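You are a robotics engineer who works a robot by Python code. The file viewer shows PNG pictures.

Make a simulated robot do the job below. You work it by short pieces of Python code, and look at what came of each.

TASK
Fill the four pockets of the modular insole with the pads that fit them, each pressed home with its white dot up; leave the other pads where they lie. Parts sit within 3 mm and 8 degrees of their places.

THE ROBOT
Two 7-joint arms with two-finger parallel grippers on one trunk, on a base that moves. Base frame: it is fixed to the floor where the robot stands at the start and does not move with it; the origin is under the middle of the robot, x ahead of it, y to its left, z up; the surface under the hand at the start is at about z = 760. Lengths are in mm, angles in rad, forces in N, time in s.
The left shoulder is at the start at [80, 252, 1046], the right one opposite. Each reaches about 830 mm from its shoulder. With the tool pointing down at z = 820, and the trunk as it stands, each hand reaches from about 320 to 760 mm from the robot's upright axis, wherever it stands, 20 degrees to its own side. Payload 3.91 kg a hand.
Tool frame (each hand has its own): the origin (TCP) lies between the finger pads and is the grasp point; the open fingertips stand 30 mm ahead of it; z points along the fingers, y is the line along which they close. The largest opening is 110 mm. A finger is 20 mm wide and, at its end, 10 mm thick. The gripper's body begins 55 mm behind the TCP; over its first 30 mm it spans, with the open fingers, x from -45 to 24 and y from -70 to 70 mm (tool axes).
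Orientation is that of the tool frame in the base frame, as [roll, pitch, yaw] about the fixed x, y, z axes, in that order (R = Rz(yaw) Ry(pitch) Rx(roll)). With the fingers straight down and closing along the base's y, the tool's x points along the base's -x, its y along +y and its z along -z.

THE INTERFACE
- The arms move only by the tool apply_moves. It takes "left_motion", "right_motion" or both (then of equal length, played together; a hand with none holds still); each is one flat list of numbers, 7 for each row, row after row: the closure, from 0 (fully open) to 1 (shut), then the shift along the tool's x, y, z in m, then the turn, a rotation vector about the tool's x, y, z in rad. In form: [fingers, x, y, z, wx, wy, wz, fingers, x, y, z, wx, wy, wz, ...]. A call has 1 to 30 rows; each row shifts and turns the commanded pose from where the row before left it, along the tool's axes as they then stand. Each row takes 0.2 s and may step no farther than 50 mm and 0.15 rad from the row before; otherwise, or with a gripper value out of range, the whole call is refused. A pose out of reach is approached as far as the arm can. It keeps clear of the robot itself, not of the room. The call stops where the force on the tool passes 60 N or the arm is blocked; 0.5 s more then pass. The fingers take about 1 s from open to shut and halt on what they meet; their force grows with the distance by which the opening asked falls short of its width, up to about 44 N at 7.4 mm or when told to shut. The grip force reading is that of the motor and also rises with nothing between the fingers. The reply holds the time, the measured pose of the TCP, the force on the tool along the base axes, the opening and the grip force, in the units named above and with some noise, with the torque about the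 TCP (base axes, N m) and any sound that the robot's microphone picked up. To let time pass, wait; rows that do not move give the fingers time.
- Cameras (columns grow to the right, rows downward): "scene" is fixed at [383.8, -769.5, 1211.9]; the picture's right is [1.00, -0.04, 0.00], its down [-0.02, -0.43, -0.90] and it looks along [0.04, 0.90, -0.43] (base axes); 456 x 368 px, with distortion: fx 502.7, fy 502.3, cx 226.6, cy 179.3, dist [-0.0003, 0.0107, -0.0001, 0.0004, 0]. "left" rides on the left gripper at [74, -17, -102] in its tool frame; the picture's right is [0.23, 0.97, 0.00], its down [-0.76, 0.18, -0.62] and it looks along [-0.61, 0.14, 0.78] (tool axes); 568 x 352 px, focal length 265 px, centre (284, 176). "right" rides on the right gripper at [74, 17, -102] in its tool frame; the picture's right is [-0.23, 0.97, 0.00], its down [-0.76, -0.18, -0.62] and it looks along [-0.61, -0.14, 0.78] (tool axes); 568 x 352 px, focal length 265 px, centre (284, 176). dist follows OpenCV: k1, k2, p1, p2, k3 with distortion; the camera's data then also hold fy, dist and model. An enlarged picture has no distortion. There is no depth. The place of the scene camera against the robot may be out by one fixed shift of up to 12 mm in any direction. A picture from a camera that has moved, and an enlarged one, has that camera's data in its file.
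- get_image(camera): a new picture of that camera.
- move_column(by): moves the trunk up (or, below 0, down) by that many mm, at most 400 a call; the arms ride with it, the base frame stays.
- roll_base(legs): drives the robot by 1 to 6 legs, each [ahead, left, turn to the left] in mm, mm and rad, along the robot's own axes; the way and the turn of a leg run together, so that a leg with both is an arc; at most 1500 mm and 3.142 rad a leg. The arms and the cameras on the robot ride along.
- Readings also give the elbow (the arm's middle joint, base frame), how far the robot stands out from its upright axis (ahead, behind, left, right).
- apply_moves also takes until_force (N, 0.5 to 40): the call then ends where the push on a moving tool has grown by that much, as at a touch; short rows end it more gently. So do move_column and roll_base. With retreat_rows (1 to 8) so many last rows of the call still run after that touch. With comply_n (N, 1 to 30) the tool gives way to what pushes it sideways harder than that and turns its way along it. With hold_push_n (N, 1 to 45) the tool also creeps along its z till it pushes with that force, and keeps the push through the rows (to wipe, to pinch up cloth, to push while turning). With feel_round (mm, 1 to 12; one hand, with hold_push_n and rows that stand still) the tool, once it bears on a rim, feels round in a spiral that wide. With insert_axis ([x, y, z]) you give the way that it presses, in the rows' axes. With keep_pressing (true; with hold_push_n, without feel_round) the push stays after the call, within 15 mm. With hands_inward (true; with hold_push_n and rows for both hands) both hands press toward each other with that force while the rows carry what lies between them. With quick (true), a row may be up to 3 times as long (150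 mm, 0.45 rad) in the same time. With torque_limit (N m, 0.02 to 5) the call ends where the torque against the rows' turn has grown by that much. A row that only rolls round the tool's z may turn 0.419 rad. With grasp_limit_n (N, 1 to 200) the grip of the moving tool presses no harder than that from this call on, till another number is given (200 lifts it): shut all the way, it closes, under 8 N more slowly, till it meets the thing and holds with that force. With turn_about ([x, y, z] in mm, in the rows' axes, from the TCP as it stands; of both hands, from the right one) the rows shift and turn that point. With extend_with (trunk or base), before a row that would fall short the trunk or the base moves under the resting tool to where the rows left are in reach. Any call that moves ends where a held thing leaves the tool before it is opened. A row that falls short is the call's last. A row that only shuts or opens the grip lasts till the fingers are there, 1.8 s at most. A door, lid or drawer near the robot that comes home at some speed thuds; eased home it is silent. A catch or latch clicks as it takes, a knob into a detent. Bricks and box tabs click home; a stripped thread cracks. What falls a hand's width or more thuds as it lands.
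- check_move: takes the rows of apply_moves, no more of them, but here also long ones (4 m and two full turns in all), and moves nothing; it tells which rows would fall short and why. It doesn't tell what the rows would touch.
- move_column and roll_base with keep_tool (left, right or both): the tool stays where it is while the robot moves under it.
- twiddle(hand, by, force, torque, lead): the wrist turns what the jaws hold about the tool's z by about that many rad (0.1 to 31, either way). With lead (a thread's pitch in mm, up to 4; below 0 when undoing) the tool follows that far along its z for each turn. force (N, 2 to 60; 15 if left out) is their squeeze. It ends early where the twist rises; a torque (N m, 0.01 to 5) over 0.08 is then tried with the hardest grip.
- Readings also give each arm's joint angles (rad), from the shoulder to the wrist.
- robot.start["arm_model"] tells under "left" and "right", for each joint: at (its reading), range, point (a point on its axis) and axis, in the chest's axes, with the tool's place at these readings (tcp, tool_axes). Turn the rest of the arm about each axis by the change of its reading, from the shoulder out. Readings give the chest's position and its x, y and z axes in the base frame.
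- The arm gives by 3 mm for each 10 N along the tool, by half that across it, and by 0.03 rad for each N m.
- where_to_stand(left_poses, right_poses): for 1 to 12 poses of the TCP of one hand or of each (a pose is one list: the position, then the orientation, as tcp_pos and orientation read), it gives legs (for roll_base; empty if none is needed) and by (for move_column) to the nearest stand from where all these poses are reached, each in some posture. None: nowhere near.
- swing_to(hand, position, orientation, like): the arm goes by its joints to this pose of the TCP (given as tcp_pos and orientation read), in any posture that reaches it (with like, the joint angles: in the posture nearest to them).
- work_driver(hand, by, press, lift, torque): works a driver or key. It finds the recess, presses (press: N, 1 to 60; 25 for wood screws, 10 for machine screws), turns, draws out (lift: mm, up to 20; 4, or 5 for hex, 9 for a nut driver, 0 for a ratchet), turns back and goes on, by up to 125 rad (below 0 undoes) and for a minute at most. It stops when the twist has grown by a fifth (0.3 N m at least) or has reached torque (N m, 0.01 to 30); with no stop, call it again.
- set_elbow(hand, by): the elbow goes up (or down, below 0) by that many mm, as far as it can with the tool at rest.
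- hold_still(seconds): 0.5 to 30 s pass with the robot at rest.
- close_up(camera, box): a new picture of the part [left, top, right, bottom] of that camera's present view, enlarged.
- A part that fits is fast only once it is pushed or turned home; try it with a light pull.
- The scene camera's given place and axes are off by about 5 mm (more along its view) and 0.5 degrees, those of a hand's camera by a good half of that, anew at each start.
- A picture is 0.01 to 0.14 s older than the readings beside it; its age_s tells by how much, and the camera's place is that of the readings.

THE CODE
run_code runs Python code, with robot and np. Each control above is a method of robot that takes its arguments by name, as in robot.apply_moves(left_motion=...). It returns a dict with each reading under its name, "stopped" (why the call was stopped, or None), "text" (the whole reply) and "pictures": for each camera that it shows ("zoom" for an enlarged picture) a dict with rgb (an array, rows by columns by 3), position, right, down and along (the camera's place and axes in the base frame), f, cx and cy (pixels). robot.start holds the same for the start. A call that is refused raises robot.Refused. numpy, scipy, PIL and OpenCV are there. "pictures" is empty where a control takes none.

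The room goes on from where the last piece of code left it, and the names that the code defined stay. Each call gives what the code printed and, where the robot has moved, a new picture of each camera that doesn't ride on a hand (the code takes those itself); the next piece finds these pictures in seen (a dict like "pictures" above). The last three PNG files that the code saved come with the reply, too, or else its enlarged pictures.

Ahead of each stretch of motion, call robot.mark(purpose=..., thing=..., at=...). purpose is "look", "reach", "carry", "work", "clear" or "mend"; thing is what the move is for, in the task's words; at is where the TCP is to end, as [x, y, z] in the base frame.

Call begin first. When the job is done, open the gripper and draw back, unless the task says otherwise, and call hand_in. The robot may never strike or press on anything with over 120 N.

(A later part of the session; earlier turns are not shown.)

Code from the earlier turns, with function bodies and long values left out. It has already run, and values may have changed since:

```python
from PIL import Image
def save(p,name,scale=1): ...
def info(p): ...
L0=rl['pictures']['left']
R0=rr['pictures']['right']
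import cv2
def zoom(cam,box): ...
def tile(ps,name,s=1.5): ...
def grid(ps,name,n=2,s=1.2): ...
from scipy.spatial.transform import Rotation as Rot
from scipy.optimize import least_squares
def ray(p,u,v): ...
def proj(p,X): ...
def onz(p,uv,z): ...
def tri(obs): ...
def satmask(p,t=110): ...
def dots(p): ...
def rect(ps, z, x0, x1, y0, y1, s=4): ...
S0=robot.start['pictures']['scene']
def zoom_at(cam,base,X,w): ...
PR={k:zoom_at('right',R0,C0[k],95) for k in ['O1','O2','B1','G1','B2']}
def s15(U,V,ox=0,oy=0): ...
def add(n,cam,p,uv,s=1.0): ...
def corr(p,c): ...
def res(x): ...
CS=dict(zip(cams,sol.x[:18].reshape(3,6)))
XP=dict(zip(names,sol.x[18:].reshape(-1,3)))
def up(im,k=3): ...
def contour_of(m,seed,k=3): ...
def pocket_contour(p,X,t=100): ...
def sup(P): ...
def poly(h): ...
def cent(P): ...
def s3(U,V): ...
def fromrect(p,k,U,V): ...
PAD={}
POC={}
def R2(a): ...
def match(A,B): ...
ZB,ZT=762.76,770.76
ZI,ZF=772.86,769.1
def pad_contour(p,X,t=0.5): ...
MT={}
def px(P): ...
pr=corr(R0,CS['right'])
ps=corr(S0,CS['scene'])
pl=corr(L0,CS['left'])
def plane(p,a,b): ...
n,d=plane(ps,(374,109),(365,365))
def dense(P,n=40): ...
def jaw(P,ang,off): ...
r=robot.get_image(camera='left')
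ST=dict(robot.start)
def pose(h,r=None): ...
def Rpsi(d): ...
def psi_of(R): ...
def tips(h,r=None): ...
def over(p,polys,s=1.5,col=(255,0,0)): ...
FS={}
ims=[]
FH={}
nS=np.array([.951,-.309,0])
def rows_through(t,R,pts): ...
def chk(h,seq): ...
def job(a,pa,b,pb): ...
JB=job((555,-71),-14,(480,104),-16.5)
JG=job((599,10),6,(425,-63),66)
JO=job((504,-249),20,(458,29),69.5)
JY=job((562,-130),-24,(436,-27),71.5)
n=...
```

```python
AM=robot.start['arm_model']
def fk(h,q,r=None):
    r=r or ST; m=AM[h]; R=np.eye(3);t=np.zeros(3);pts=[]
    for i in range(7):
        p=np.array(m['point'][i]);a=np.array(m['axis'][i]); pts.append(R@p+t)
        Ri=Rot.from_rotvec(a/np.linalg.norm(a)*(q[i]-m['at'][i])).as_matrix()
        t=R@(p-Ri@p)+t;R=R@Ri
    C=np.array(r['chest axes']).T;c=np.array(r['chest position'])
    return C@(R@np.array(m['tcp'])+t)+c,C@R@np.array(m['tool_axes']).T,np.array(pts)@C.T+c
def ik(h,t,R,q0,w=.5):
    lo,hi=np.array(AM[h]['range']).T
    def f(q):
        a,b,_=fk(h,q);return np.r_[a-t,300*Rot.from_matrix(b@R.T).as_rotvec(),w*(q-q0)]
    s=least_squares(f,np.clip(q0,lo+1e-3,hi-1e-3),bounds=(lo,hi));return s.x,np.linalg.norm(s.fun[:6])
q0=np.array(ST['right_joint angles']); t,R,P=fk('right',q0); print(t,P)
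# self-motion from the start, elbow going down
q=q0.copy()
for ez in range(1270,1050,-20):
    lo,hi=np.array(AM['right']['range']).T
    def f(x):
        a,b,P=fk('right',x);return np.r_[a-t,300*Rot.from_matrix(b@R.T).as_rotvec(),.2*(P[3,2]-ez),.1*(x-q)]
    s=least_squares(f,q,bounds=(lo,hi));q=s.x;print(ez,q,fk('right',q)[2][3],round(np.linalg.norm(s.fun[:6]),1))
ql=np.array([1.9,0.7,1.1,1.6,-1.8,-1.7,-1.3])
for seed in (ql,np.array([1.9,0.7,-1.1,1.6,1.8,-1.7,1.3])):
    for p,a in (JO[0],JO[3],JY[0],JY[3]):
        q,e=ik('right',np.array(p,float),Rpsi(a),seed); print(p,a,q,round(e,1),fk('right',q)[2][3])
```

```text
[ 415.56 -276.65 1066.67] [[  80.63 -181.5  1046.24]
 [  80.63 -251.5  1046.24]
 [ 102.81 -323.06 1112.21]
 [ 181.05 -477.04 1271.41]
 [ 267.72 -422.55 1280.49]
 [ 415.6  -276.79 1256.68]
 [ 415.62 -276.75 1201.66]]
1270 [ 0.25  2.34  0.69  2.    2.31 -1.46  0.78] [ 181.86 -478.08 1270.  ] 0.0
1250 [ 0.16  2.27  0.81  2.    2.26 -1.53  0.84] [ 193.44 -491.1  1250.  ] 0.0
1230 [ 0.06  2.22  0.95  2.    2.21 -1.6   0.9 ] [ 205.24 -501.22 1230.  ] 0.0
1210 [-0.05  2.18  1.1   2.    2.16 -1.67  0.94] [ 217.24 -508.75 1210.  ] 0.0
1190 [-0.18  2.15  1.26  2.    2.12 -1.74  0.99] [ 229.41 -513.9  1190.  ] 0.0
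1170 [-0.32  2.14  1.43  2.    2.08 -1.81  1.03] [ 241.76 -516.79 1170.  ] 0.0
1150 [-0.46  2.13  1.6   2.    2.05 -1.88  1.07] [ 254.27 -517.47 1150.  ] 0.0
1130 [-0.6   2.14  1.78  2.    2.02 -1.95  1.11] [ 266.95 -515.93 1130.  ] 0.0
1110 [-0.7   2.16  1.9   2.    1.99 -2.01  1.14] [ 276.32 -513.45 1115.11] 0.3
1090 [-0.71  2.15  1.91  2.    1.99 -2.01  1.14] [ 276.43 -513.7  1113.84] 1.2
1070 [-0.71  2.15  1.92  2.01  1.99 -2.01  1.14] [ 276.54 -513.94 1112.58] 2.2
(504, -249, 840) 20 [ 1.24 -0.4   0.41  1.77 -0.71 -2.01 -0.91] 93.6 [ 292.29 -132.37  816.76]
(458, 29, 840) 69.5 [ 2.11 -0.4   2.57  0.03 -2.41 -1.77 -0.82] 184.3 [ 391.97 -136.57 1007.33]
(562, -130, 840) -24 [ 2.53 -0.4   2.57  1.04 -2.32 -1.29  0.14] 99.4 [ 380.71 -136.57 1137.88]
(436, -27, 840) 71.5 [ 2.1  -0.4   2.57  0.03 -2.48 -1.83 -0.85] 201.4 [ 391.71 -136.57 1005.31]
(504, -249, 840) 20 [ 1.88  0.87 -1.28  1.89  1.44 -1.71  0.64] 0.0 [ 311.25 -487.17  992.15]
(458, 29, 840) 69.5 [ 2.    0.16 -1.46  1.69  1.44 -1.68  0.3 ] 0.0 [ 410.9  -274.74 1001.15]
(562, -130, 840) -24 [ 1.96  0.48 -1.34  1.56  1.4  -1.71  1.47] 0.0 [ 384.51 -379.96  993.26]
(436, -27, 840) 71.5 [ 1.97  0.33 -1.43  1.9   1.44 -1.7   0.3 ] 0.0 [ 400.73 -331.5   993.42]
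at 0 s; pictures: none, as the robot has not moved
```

```python
for tz,tp,seed in ((900,(490,-245),[1.88,.87,-1.28,1.89,1.44,-1.71,.64]),(900,(490,-245),[2.3,.9,-1.0,1.89,1.8,-1.5,.64]),(900,(490,-245),[1.5,.9,-1.5,1.89,1.2,-1.9,.64])):
    q1,e=ik('right',np.array([*tp,tz],float),Rpsi(20),np.array(seed)); print(q1,e)
    for s in np.linspace(0,1,11):
        t,R,P=fk('right',q0+(q1-q0)*s); print(round(s,1),t,'tip n',round((t+30*R[:,2])@nS),'z-axis',R[:,2],'wrist',P[5],'elbow',P[3])
print(robot.where_to_stand(left_poses=[list(p)+list(Rot.from_matrix(Rpsi(a)).as_euler('xyz')) for J in (JB,JG,JO,JY) for p,a in(J[1],J[4])])['text'])
print(robot.where_to_stand(right_poses=[list(p)+list(Rot.from_matrix(Rpsi(a)).as_euler('xyz')) for J in (JO,JY) for p,a in(J[1],J[4])])['text'])
```

```text
[ 1.98  0.87 -1.22  1.94  1.55 -1.81  0.7 ] 0.00020735958620173326
0.0 [ 415.56 -276.65 1066.67] tip n 481 z-axis [-0.  0. -1.] wrist [ 415.6  -276.79 1256.68] elbow [ 181.05 -477.04 1271.41]
0.1 [ 411.45 -346.64 1069.78] tip n 500 z-axis [ 0.05  0.03 -1.  ] wrist [ 401.14 -352.44 1259.42] elbow [ 137.97 -513.33 1245.77]
0.2 [ 401.29 -401.66 1056.35] tip n 507 z-axis [ 0.08  0.08 -0.99] wrist [ 385.17 -416.79 1245.07] elbow [ 105.94 -543.08 1207.47]
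0.3 [ 393.15 -437.15 1028.88] tip n 510 z-axis [ 0.1   0.14 -0.99] wrist [ 375.06 -464.36 1216.07] elbow [  88.53 -565.27 1160.86]
0.4 [ 392.45 -451.06  993.33] tip n 513 z-axis [ 0.09  0.21 -0.97] wrist [ 375.91 -491.18 1178.32] elbow [  87.65 -579.18 1111.28]
0.5 [ 400.96 -444.01  956.92] tip n 518 z-axis [ 0.06  0.27 -0.96] wrist [ 389.22 -495.21 1139.53] elbow [ 103.31 -584.37 1064.47]
0.6 [ 417.12 -418.96  926.01] tip n 524 z-axis [ 0.02  0.3  -0.95] wrist [ 412.62 -476.56 1107.03] elbow [ 133.58 -580.79 1025.79]
0.7 [ 437.34 -380.73  904.61] tip n 530 z-axis [-0.02  0.3  -0.95] wrist [ 440.71 -437.46 1085.93] elbow [ 174.87 -568.68  999.66]
0.8 [ 457.7  -335.13  893.94] tip n 535 z-axis [-0.05  0.25 -0.97] wrist [ 466.67 -382.02 1077.86] elbow [ 222.38 -548.62  988.98]
0.9 [ 475.5  -288.13  893.02] tip n 539 z-axis [-0.05  0.15 -0.99] wrist [ 484.35 -315.75 1080.81] elbow [ 270.73 -521.45  994.87]
1.0 [ 490. -245.  900.] tip n 542 z-axis [-0.  0. -1.] wrist [ 490.03 -244.99 1090.02] elbow [ 314.59 -488.22 1016.62]
[ 2.09  0.89 -1.36  1.94  1.6  -1.74  0.7 ] 0.0003428733006510145
0.0 [ 415.56 -276.65 1066.67] tip n 481 z-axis [-0.  0. -1.] wrist [ 415.6  -276.79 1256.68] elbow [ 181.05 -477.04 1271.41]
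0.1 [ 411.38 -347.56 1070.04] tip n 500 z-axis [ 0.06  0.04 -1.  ] wrist [ 400.43 -354.27 1259.62] elbow [ 136.   -513.14 1246.58]
0.2 [ 401.06 -402.82 1056.36] tip n 508 z-axis [ 0.09  0.09 -0.99] wrist [ 383.57 -420.05 1244.78] elbow [ 102.61 -542.81 1208.45]
0.3 [ 393.16 -437.56 1028.26] tip n 511 z-axis [ 0.11  0.16 -0.98] wrist [ 373.05 -468.17 1214.71] elbow [  84.7  -565.01 1161.76]
0.4 [ 393.27 -449.74  992.16] tip n 514 z-axis [ 0.1   0.24 -0.97] wrist [ 374.3  -494.47 1175.86] elbow [  84.22 -579.02 1112.36]
0.5 [ 402.86 -440.27  955.73] tip n 519 z-axis [ 0.07  0.3  -0.95] wrist [ 388.7  -496.98 1136.54] elbow [ 101.   -584.41 1066.43]
0.6 [ 419.81 -412.76  925.45] tip n 525 z-axis [ 0.03  0.33 -0.94] wrist [ 413.31 -476.23 1104.44] elbow [ 132.7  -581.15 1029.73]
0.7 [ 440.03 -372.81  904.99] tip n 530 z-axis [-0.01  0.33 -0.94] wrist [ 442.08 -435.09 1084.49] elbow [ 175.21 -569.54 1006.79]
0.8 [ 459.53 -327.14  894.95] tip n 534 z-axis [-0.04  0.27 -0.96] wrist [ 467.86 -378.49 1077.71] elbow [ 223.18 -550.22 1000.43]
0.9 [ 476.12 -282.58  893.89] tip n 537 z-axis [-0.05  0.16 -0.99] wrist [ 484.77 -312.77 1081.29] elbow [ 270.75 -524.07 1011.45]
1.0 [ 490. -245.  900.] tip n 542 z-axis [-0.  0. -1.] wrist [ 490.03 -244.99 1090.02] elbow [ 312.3  -492.18 1038.66]
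[ 1.89  0.84 -1.1   1.94  1.5  -1.89  0.69] 0.000463599237112937
0.0 [ 415.56 -276.65 1066.67] tip n 481 z-axis [-0.  0. -1.] wrist [ 415.6  -276.79 1256.68] elbow [ 181.05 -477.04 1271.41]
0.1 [ 411.46 -346.01 1069.52] tip n 499 z-axis [ 0.05  0.03 -1.  ] wrist [ 401.71 -351.09 1259.21] elbow [ 139.65 -513.7  1244.78]
0.2 [ 401.42 -400.91 1056.17] tip n 507 z-axis [ 0.08  0.07 -0.99] wrist [ 386.46 -414.35 1245.12] elbow [ 108.82 -543.63 1205.98]
0.3 [ 393.11 -437.   1029.07] tip n 510 z-axis [ 0.09  0.13 -0.99] wrist [ 376.73 -461.44 1216.79] elbow [  91.95 -565.83 1159.04]
0.4 [ 391.8  -452.24  993.83] tip n 513 z-axis [ 0.08  0.19 -0.98] wrist [ 377.35 -488.58 1179.78] elbow [  90.93 -579.54 1108.97]
0.5 [ 399.47 -447.01  957.37] tip n 517 z-axis [ 0.05  0.25 -0.97] wrist [ 389.89 -493.66 1141.32] elbow [ 105.86 -584.36 1061.12]
0.6 [ 415.   -423.85  925.95] tip n 523 z-axis [ 0.01  0.28 -0.96] wrist [ 412.37 -476.54 1108.49] elbow [ 135.12 -580.17 1020.63]
0.7 [ 435.17 -386.93  903.81] tip n 530 z-axis [-0.02  0.27 -0.96] wrist [ 439.87 -438.97 1086.5 ] elbow [ 175.48 -567.23  991.75]
0.8 [ 456.17 -341.38  892.66] tip n 536 z-axis [-0.05  0.23 -0.97] wrist [ 465.87 -384.45 1077.47] elbow [ 222.56 -546.07  977.45]
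0.9 [ 474.95 -292.48  891.97] tip n 539 z-axis [-0.05  0.13 -0.99] wrist [ 484.07 -317.87 1080.06] elbow [ 271.33 -517.53  979.04]
1.0 [ 490. -245.  900.] tip n 542 z-axis [-0.  0. -1.] wrist [ 490.03 -244.99 1090.02] elbow [ 316.69 -482.63  996.17]
legs: [[75.0, -150.0, 0.0]]
by: 0.0
legs: []
by: 0.0
at 0 s; pictures: scene
```

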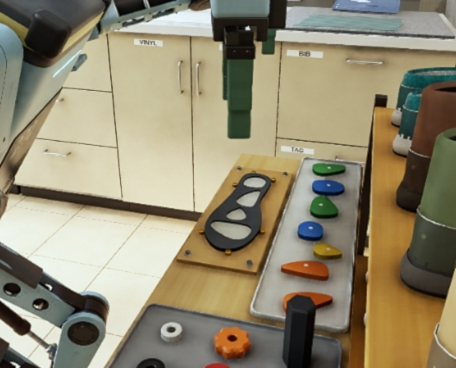

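```python
GAP={'left':110.,'right':110.}
def show(r,h):
    t,R=pose(h,r); print(h,'stopped:',r['stopped'],'| t',r.get('t'),'pos',t,'psi %.2f'%psi_of(R),'zax',np.round(R[:2,2]*1000,1),'F',r[h+'_wrist_force'],'T',r[h+'_wrist_torque'],'gap',r[h+'_finger_gap'],'gf',r[h+'_gripper_force'])
    ex={k:v for k,v in r.items() if k not in robot.start}
    if ex: print('   ',ex)
def do(h,rows,**kw):
    global ST
    r=robot.apply_moves(**{h+'_motion':rows},**kw); ST={**ST,**r}; show(r,h); return r
def path_rows(h,way,psi,gap=None,step=42,turn=.13,frac=(0,1),gfrac=(0,.7),n=None,blend=25,R1=None):
    t0,R0_=pose(h); W=[t0]+[np.array(w,float) for w in way]; pts=[W[0]]
    for a,b,c in zip(W,W[1:],W[2:]):
        la,lc=np.linalg.norm(a-b),np.linalg.norm(c-b); p=b+(a-b)/la*min(blend,la*.5); q=b+(c-b)/lc*min(blend,lc*.5)
        pts+=[(1-s)**2*p+2*s*(1-s)*b+s*s*q for s in np.linspace(0,1,9)]
    pts=np.array(pts+[W[-1]]); S=np.r_[0,np.cumsum(np.linalg.norm(np.diff(pts,axis=0),axis=1)+1e-9)]
    rv=Rot.from_matrix(R0_.T@(Rpsi(psi) if R1 is None else R1)).as_rotvec()
    n=n or max(2,int(np.ceil(max(1.5*S[-1]/step,1.5*np.linalg.norm(rv)/turn/(frac[1]-frac[0])))))
    g0=GAP[h]; g1=g0 if gap is None else gap; out=[]
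    for i in range(1,n+1):
        u=i/n; s=u*u*(3-2*u); f=np.clip((s-frac[0])/(frac[1]-frac[0]),0,1); fg=np.clip((s-gfrac[0])/(gfrac[1]-gfrac[0]),0,1)
        out.append(([np.interp(s*S[-1],S,pts[:,j]) for j in range(3)],R0_@Rot.from_rotvec(rv*f).as_matrix(),np.clip(1-(g0+(g1-g0)*fg)/110,0,1)))
    return rows_through(t0,R0_,out)
def go(h,way,psi,gap=None,kw={},**k):
    rows=path_rows(h,way,psi,gap,**k); r=do(h,rows,**kw)
    if gap is not None: GAP[h]=gap
    return r
def grip_at(P,psi,off=0):
    a=np.radians(90+psi); w,mid,A,B=jaw(P,a,off); y=np.array([np.cos(a),np.sin(a)]);x=np.array([-y[1],y[0]])
    return cent(P)[0]+x*off+y*mid,w,np.round(A,1),np.round(B,1)
for a in(-18,-16,-15,-14,-12): print(a,grip_at(PAD['B1'],a))
g=grip_at(PAD['B1'],-15)[0]
robot.mark(purpose='reach',thing='blue heel pad',at=[float(g[0]),float(g[1]),797.3])
r=go('left',[(g[0]-4,g[1]+6,880),(g[0],g[1],822)],-15,57,blend=80)
print(r['text'],r['pictures'].keys())
```

```text
-18 (array([555.43, -70.25]), np.float64(48.39476369695828), array([-3.9,  5. ]), array([-3.1,  7.5]))
-16 (array([555.42, -70.18]), np.float64(48.07861331962114), array([-4.6,  5. ]), array([-8.1,  8.2]))
-15 (array([555.41, -70.16]), np.float64(48.09343213459618), array([-4.8,  4.7]), array([-8.2,  8.2]))
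-14 (array([555.4 , -70.15]), np.float64(48.09360122425153), array([-5. ,  4.5]), array([-8.1,  8.3]))
-12 (array([555.35, -70.2 ]), np.float64(48.352602592238824), array([-5.1,  3.8]), array([-7.5,  3.8]))
left stopped: None | t 2.9 pos [557.5 -70.2 821.2] psi -14.93 zax [1.9 3.2] F [0.6, -0.6, 0.6] T [0.04, 0.0, 0.02] gap 56.8 gf 0.1
    {"left joints allow a turn about the tool's z of": [3.84, -2.094]}
t: 2.9
left_tcp_pos: [557.5, -70.2, 821.2]
left_orientation: [3.138, 0.001, 2.881]
left_wrist_force: [0.6, -0.6, 0.6]
left_wrist_torque: [0.04, 0.0, 0.02]
left_finger_gap: 56.8
left_gripper_force: 0.1
left_joint angles: [2.136, -0.072, -1.662, 1.096, 1.593, -1.487, 0.908]
left_elbow: [408.5, 197.0, 1035.5]
right_tcp_pos: [415.2, -277.6, 1065.2]
right_orientation: [3.141, 0.002, 3.139]
right_wrist_force: [0.3, 0.6, -0.6]
right_wrist_torque: [-0.01, 0.0, 0.01]
right_finger_gap: 110.3
right_gripper_force: 0.1
right_joint angles: [0.258, 2.344, 0.681, 2.0, 2.32, -1.459, 0.778]
right_elbow: [182.8, -477.7, 1273.5]
left joints allow a turn about the tool's z of: [3.84, -2.094]
trunk travel left (down, up): [-307.0, 207.0]
robot x, y, heading: [-2.6, -2.5, 0.0]
stands out: [606.0, 315.0, 311.0, 557.0]
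chest position: [62.5, 0.1, 1055.5]
chest axes: [[0.8359, 0.0, -0.5489], [0.0, 1.0, 0.0], [0.5489, 0.0, 0.8359]] dict_keys([])
at 3 s; pictures: scene
```

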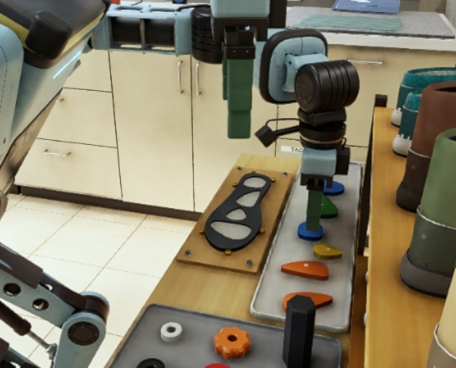

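```python
def img(c): return robot.get_image(camera=c)['pictures'][c]
# hand-camera corrections kept in the tool frame
RT0={h:pose(h,robot.start)[1] for h in('left','right')}
CT={h:np.r_[RT0[h].T@CS[h][:3],RT0[h].T@CS[h][3:]] for h in RT0}
def camR(p): return np.c_[p['right'],p['down'],p['along']]
CAM_T={'left':RT0['left'].T@camR(L0),'right':RT0['right'].T@camR(R0)}
def hc(p,h,c=None):
    c=CT[h] if c is None else c; R=camR(p)@CAM_T[h].T
    return corr(p,np.r_[R@c[:3],R@c[3:]])
def P3(P,z): return np.c_[P,np.full(len(P),z)]
L1=img('left'); ST1=dict(ST); print(info(L1))
t,R=pose('left'); print('cam in tool',R.T@(L1['position']-t), RT0['left'].T@(L0['position']-pose('left',robot.start)[0]))
allp=[P3(P,ZT) for P in PAD.values()]+[P3(P,ZI) for P in POC.values()]
Image.fromarray(over(hc(L1,'left'),allp+tips('left'),2.4)).save('a.png')
S1=zoom_at('scene',S0,[555,-70,792],76); S1b=zoom('scene',[245,60,395,240])
grid([over(corr(S1,CS['scene']),allp+tips('left')),over(S1b,[])],'b.png',s=1)
```

```text
{'position': array([482. , -68.5, 922.6]), 'right': array([0.03, 1.  , 0.01]), 'down': array([ 0.78, -0.03,  0.63]), 'along': array([ 0.63, -0.02, -0.78]), 'f': 265.1, 'cx': 284.0, 'cy': 176.0, 'age_s': 0.03, 'rgb': (352, 568, 3)}
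cam in tool [  73.29  -17.45 -101.54] [  72.95  -17.47 -103.14]
at 3 s; pictures: a.png, b.png
```

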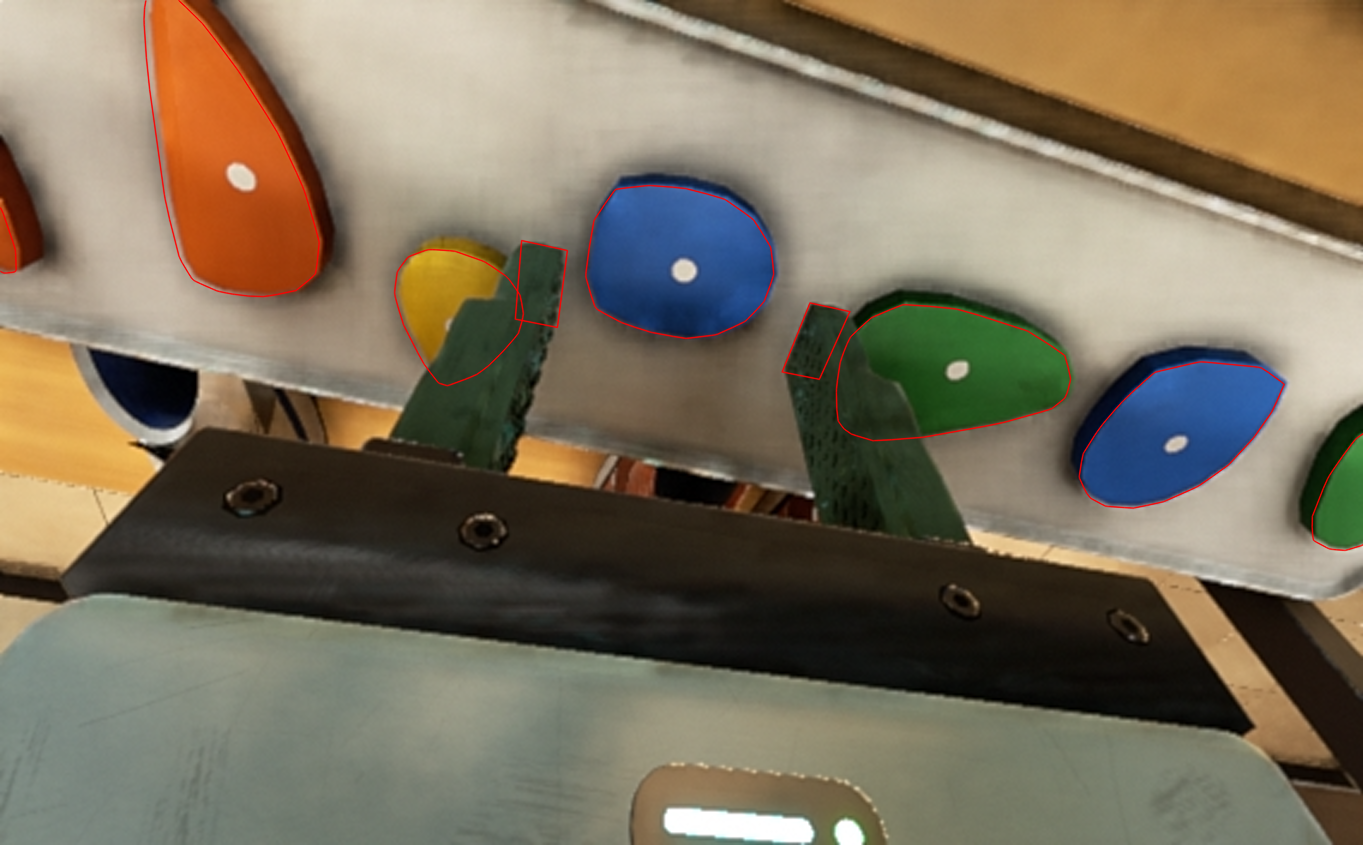

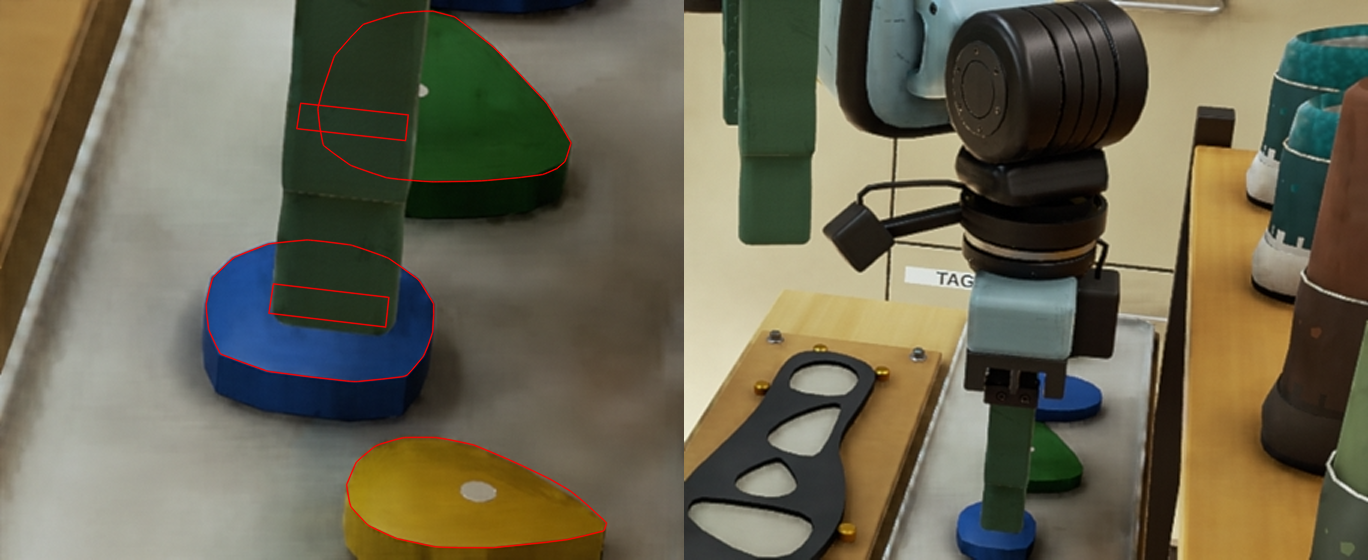

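```python
def dot_obs(h,base,X):
    p=zoom_at(h,base,X,95); im=up(p['rgb']); mx=im.max(2);mn=im.min(2); s=(mx-mn)/(np.abs(mx)+1)
    c=contour_of(s<.33,proj(hc(p,h),X)); assert len(c)<1500
    Q=onz(hc(p,h),c,X[2])[:,:2]; ce=cent(Q)[0]
    return p,proj(hc(p,h),np.r_[ce,X[2]])
XP['O1']=onz(corr(PR['O1'],CS['right']),(294,188.8),772.5)[0]
for k in('O2','B1','G1','B2'):
    p,uv=dot_obs('left',L1,XP[k]); print(k,uv,onz(hc(p,'left'),uv,772.5)[0]-XP[k]); add(k,'left',p,uv,.7)
ims=[];FH1={}
for i in(0,1):
    FH1[i]=zoom_at('left',L1,tips('left')[i].mean(0),95)
grid([FH['left',0],FH['left',1],FH1[0],FH1[1]],'a.png',s=1.3)
grid([FH['right',0],FH['right',1]],'b.png',s=1.3)
save(S1,'c.png',3)
```

```text
O2 [296.13 154.48] [0.25 1.17 0.07]
B1 [293.11 154.09] [ 0.09  0.97 -0.01]
G1 [286.5  156.39] [ 0.02  1.03 -0.1 ]
B2 [280.63 155.85] [-0.05  1.17 -0.04]
at 3 s; pictures: a.png, b.png, c.png
```

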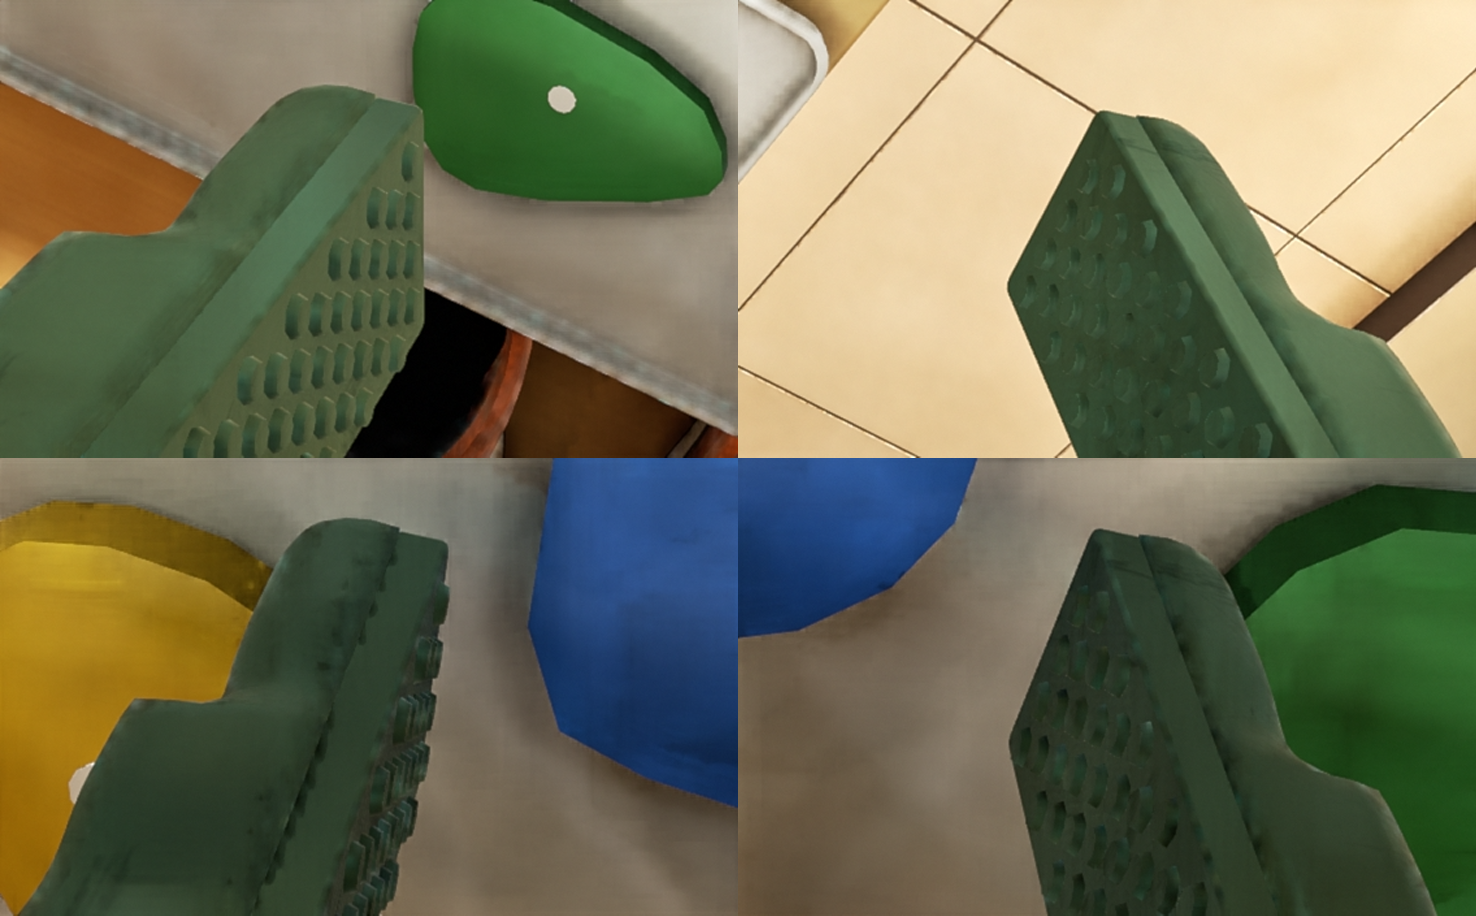

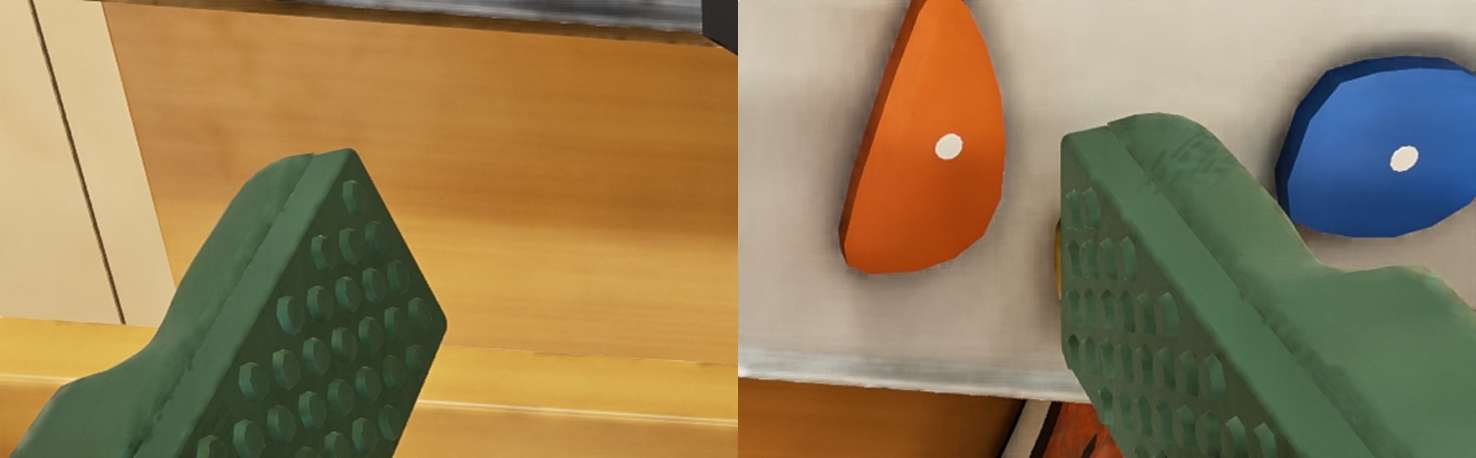

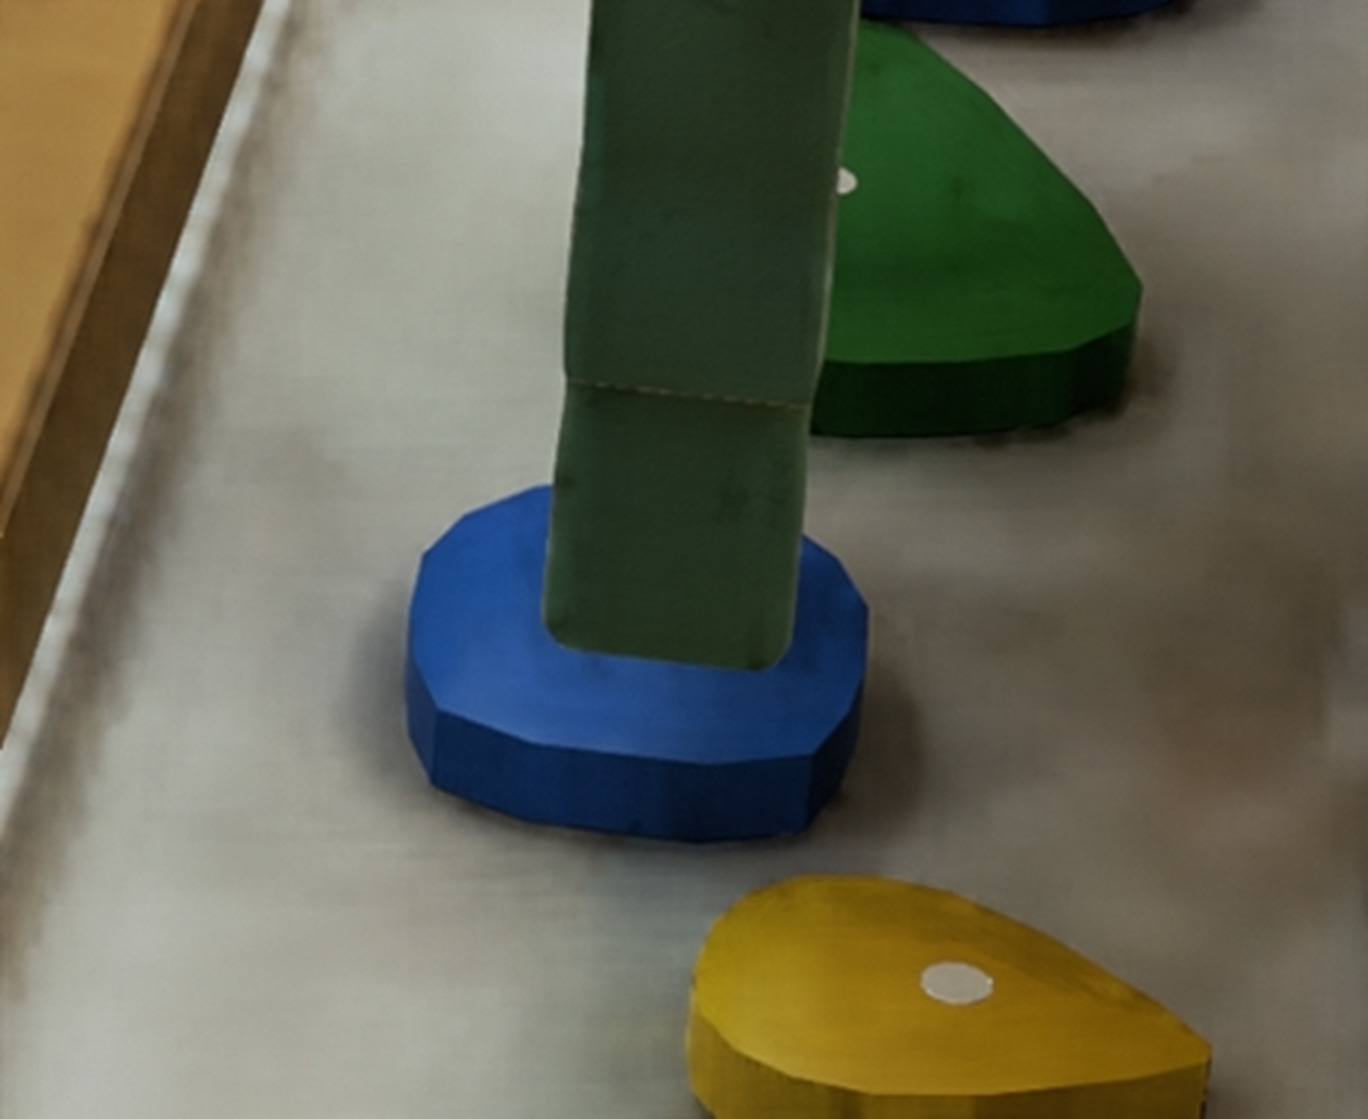

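```python
def s13(U,V): return np.array(((U+.5)/1.3-.5,(V+.5)/1.3-.5))
FO={'left':[(FH['left',0],110,-1,1,s13(422,108)),(FH['left',0],110,-1,-1,s13(424,327)),(FH['left',1],110,1,1,s13(361,110)),(FH['left',1],110,1,-1,s13(269,287)),
 (FH1[0],56.9,-1,1,s13(448,83)),(FH1[1],56.9,1,1,s13(357,70)),(FH1[1],56.9,1,-1,s13(270,285))],
 'right':[(FH['right',0],110,-1,1,s13(353,148)),(FH['right',0],110,-1,-1,s13(448,325)),(FH['right',1],110,1,1,s13(324,136)),(FH['right',1],110,1,-1,s13(325,355))]}
def toolcam(p,h,pos):
    q=dict(p); R=Rot.from_rotvec(CT[h][3:]).as_matrix()@CAM_T[h]; q['position']=pos; q['right'],q['down'],q['along']=R.T; return q
def f(x):
    r=[]
    for i,h in enumerate(FO):
        for p,g,sy,sx,uv in FO[h]: r+=list(proj(toolcam(p,h,x[3*i:3*i+3]),np.array([sx*x[6],sy*(g/2+x[7]),30]))-uv)
    return np.array(r)
s=least_squares(f,[74,-17,-102,74,17,-102,10,0]); print(s.x,s.fun)
CP={'left':s.x[:3],'right':s.x[3:6]}
def tcp_from(p,h):  # p: corrected picture
    R=camR(p)@(Rot.from_rotvec(CT[h][3:]).as_matrix()@CAM_T[h]).T
    return p['position']-R@CP[h],R
for h,p,st in(('left',L0,robot.start),('left',L1,ST1),('right',R0,robot.start)):
    t,R=tcp_from(hc(p,h),h); print(h,t,t-pose(h,st)[0],Rot.from_matrix(R@pose(h,st)[1].T).as_rotvec()*1000)
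t,R=tcp_from(hc(L1,'left'),'left'); t=t-[0.1,1.05,0]
ps1=corr(S1,CS['scene'])
for th in(9,10,11): print(th,(proj(ps1,t+R@[0,-28.45-th,30])+.5)*3)
print('seen about (665,660)')
```

```text
[  73.46  -17.56 -105.37   73.95   18.47 -102.5     9.76    0.94] [ 0.18 -0.07 -0.79 -0.08  0.41 -0.57 -0.94 -0.27  0.27  1.08  0.17 -0.17  0.5  -0.16 -0.66 -2.02  0.   -1.52  0.68  1.71 -0.1   1.5 ]
left [ 487.02  106.56 1060.48] [ 1.12 -0.04 -0.22] [ 0. -0.  0.]
left [558.26 -70.17 819.38] [ 0.76  0.03 -1.82] [0.61 0.11 2.29]
right [ 414.25 -277.44 1065.7 ] [-0.95  0.16  0.6 ] [ 0.  0. -0.]
9 [664.08 659.02]
10 [663.34 665.02]
11 [662.61 671.04]
seen about (665,660)
at 3 s; pictures: none, as the robot has not moved
```

```python
def here(h,keys=()):
    p=img(h); t,R=tcp_from(hc(p,h),h); d=[]
    for k in keys:
        try:
            q,uv=dot_obs(h,p,XP[k]); d.append(onz(hc(q,h),uv,XP[k][2])[0]-XP[k]); print('  ',k,d[-1])
        except Exception as e: print('  ',k,'not seen')
    if d: t=t-np.median(d,0)
    print('map tcp',t,'psi %.2f'%psi_of(R),'zax',np.round(R[:2,2]*1000,1),'minus reading',t-pose(h)[0]); return t,R,p
tm=np.array([558.16,-71.2,819.4]); tgt=np.array([555.4,-70.15,797.2])
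r=go('left',[pose('left')[0]+tgt-tm],-15.1,n=4)
t,R,p=here('left',['O2','B1','G1','B2'])
```

```text
left stopped: None | t 4.1 pos [554.2 -68.8 800.5] psi -15.39 zax [ 2.9 -4.5] F [0.0, -0.3, -1.0] T [-0.01, -0.05, 0.0] gap 56.8 gf 0.2
    {"left joints allow a turn about the tool's z of": [3.84, -2.094]}
   O2 [0.91 0.82 0.  ]
   B1 [0.91 1.43 0.  ]
   G1 [1.03 2.   0.  ]
   B2 [1.18 2.6  0.  ]
map tcp [554.14 -69.35 799.95] psi -15.22 zax [ 2.4 -5. ] minus reading [-0.06 -0.55 -0.55]
at 4 s; pictures: scene, 089_zoom.png, 090_zoom.png, 091_zoom.png
```

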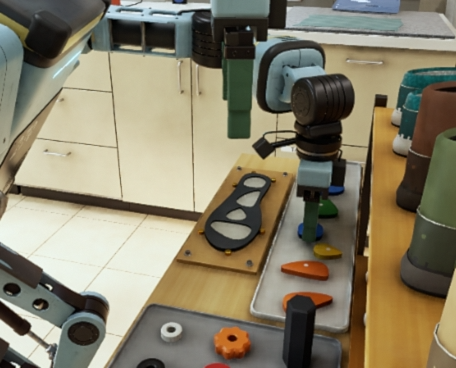

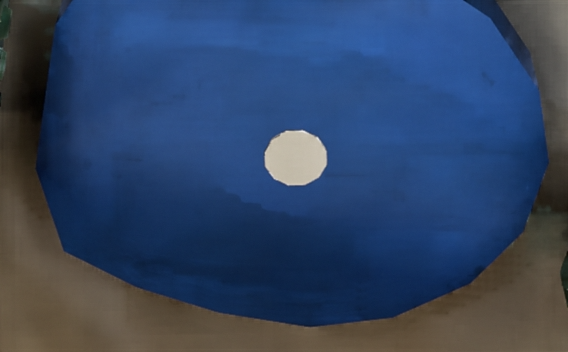

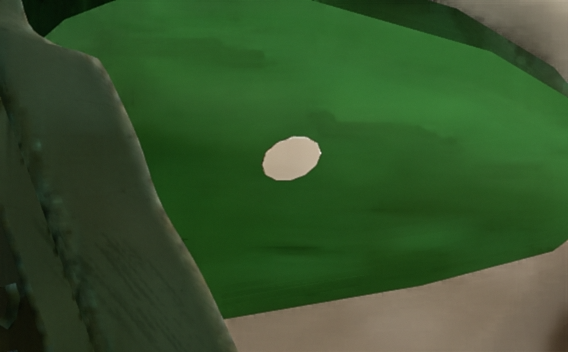

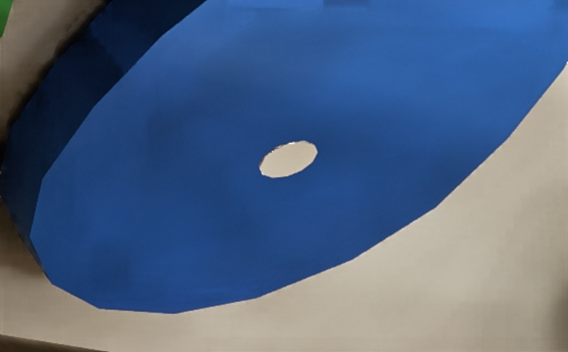

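```python
def pnp(h,obs,base):
    def f(c):
        r=[(proj(corr(hc(q,h),c),X)-uv)/1. for q,uv,X in obs]
        return np.r_[np.concatenate(r),c[:3]/1.5,c[3:]/.002]
    s=least_squares(f,np.zeros(6),x_scale=[1,1,1,.001,.001,.001]); print('  pnp',s.x[:3],s.x[3:]*1000,'res',np.abs(s.fun[:-6]).max().round(2)); return s.x
def here(h,keys=()):
    p=img(h); obs=[]
    for k in keys:
        try: obs.append((*dot_obs(h,p,XP[k]),XP[k]))
        except Exception as e: print('  ',k,'not seen')
    c=pnp(h,obs,p); t,R=tcp_from(corr(hc(p,h),c),h)
    print('map tcp',t,'psi %.2f'%psi_of(R),'zax',np.round(R[:2,2]*1000,1),'minus reading',t-pose(h)[0]); return t,R,corr(hc(p,h),c),c
def tips2(t,R,gap):
    g=gap/2; return [t+np.array([[x,s*y,30] for x,y in((-10,g),(10,g),(10,g+9.2),(-10,g+9.2))])@R.T for s in(-1,1)]
t,R,p,c=here('left',['O2','B1','G1','B2'])
S2=zoom_at('scene',S0,[555,-70,785],76)
Image.fromarray(over(corr(S2,CS['scene']),allp+tips2(t,R,56.8),2.5)).save('a.png')
```

```text
pnp [-0.43 -1.3  -0.76] [-0.37  0.27 -1.59] res 0.17
map tcp [554.65 -69.1  799.17] psi -15.31 zax [ 2.1 -5.4] minus reading [ 0.45 -0.3  -1.33]
at 4 s; pictures: a.png
```

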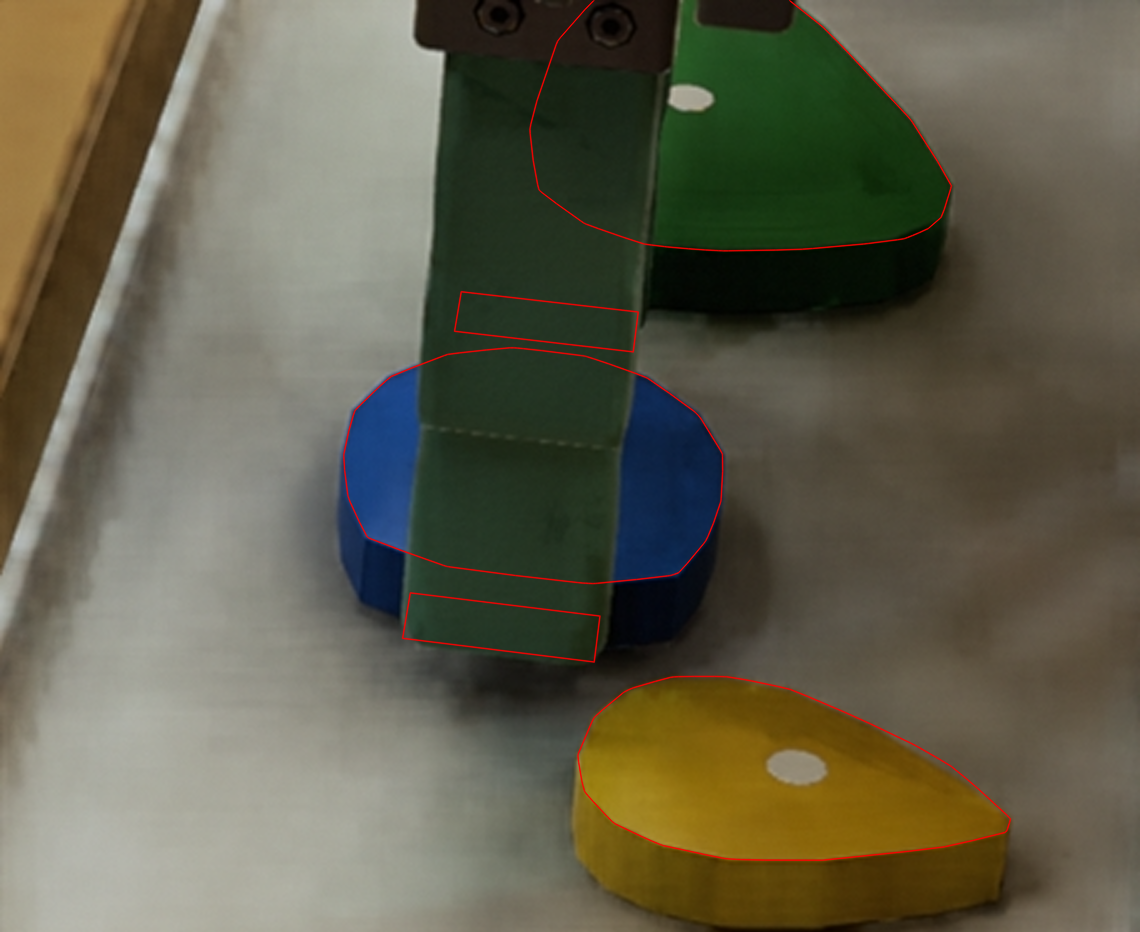

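```python
def row(h,d=(0,0,0),gap=None,w=(0,0,0)):
    R=pose(h)[1]; g=GAP[h] if gap is None else gap; GAP[h]=g
    return [float(np.clip(1-g/110,0,1))]+[float(v) for v in R.T@np.array(d,float)/1000]+[float(v) for v in R.T@np.array(w,float)]
r=do('left',row('left',(0.3,-0.8,-1.9),w=(.003,0,0))+row('left',gap=0),grasp_limit_n=25)
t,R,p,c=here('left',['O2','Y','G1','B2'])
S2=zoom_at('scene',S0,[555,-70,785],76)
q=zoom_at('left',p,[555,-70,768],150); q=corr(hc(q,'left'),c)
grid([over(corr(S2,CS['scene']),allp+tips2(t,R,r['left_finger_gap']),1.5),over(q,allp,1.5)],'a.png',s=1)
```

```text
left stopped: None | t 5.3 pos [554.1 -69.8 799.3] psi -15.27 zax [5.1 3.4] F [-0.2, -0.8, -0.4] T [0.0, 0.0, 0.0] gap 46.9 gf 25.3
    {"left joints allow a turn about the tool's z of": [3.84, -2.094]}
   B2 not seen
  pnp [ 0.3  -0.45 -1.89] [ 0.5  -0.02 -1.69] res 0.28
map tcp [554.6  -70.28 797.4 ] psi -15.26 zax [3.4 3.3] minus reading [ 0.5  -0.48 -1.9 ]
at 5 s; pictures: scene, a.png
```

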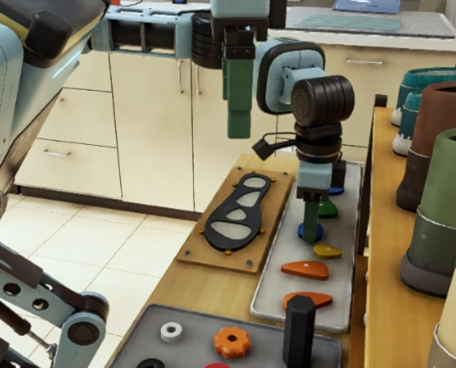

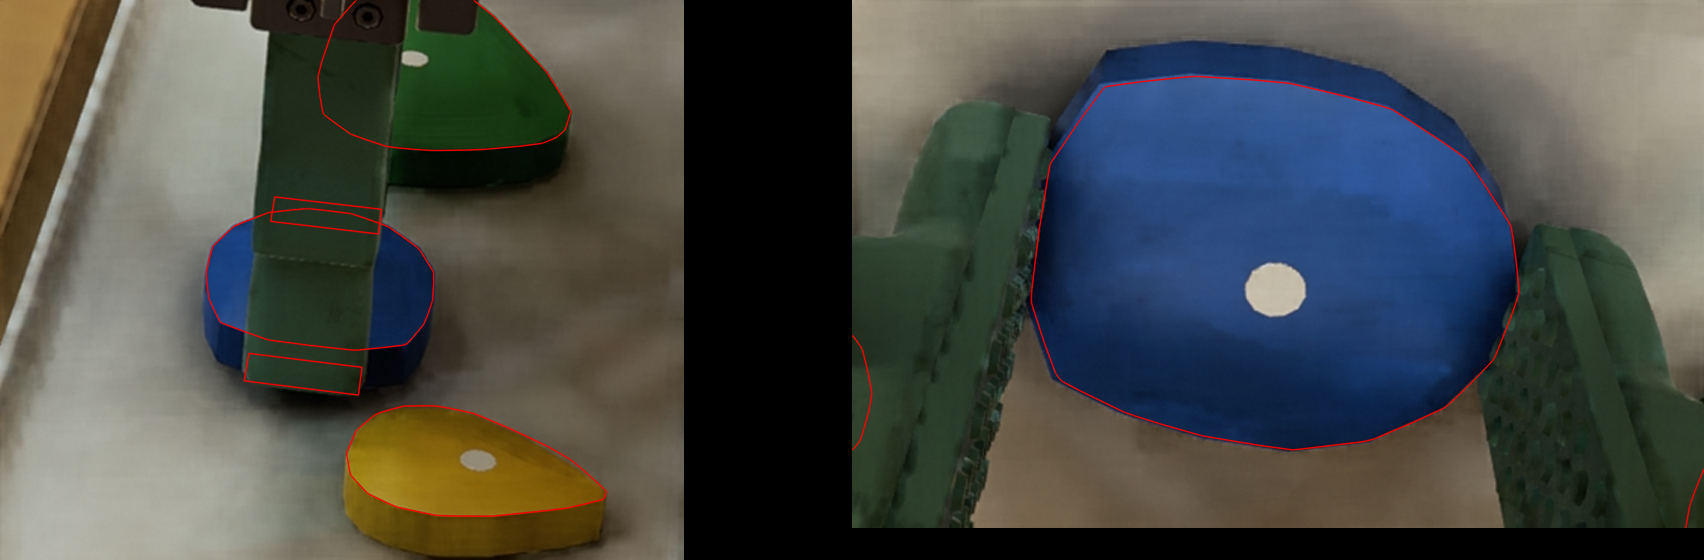

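```python
def place_target(pk,pad,t,R):
    e,a,s=MT[pk,pad]; xy=s[:2]+R2(np.radians(a))@(t[:2]-cent(PAD[pad])[0]); return xy,psi_of(R)+a
HOLD=dict(dz=t[2]-ZB,t=t,R=R,off=pose('left')[0]-t)
xy,ps_=place_target('heel','B1',t,R); print(xy,ps_,HOLD['dz'])
o=np.array([-.5,.4,1.7]); t0=pose('left')[0]
robot.mark(purpose='carry',thing='blue heel pad',at=[float(xy[0]),float(xy[1]),float(ZF+HOLD['dz'])])
r=go('left',[t0+[0,0,38],np.r_[xy,836]+o,np.r_[xy,ZI+6+HOLD['dz']]+o],ps_,frac=(.15,.85),step=36,blend=22)
L2=img('left'); 
S2=zoom_at('scene',S0,[480,104,785],76)
q=zoom_at('left',L2,[480,104,776],190)
Image.fromarray(over(hc(L2,'left'),allp,2.2)).save('a.png')
grid([over(corr(S2,CS['scene']),[],1.5),over(hc(q,'left'),allp,1.5)],'b.png',s=1)
```

```text
[479.76 104.29] -17.762956274819103 34.64248917533337
left stopped: None | t 7.6 pos [479.7 105.9 813.9] psi -17.39 zax [-3.6 -1.6] F [0.5, 0.0, 0.3] T [0.03, 0.02, 0.01] gap 46.9 gf 25.4
    {"left joints allow a turn about the tool's z of": [4.014, -1.92]}
at 8 s; pictures: scene, a.png, b.png
```

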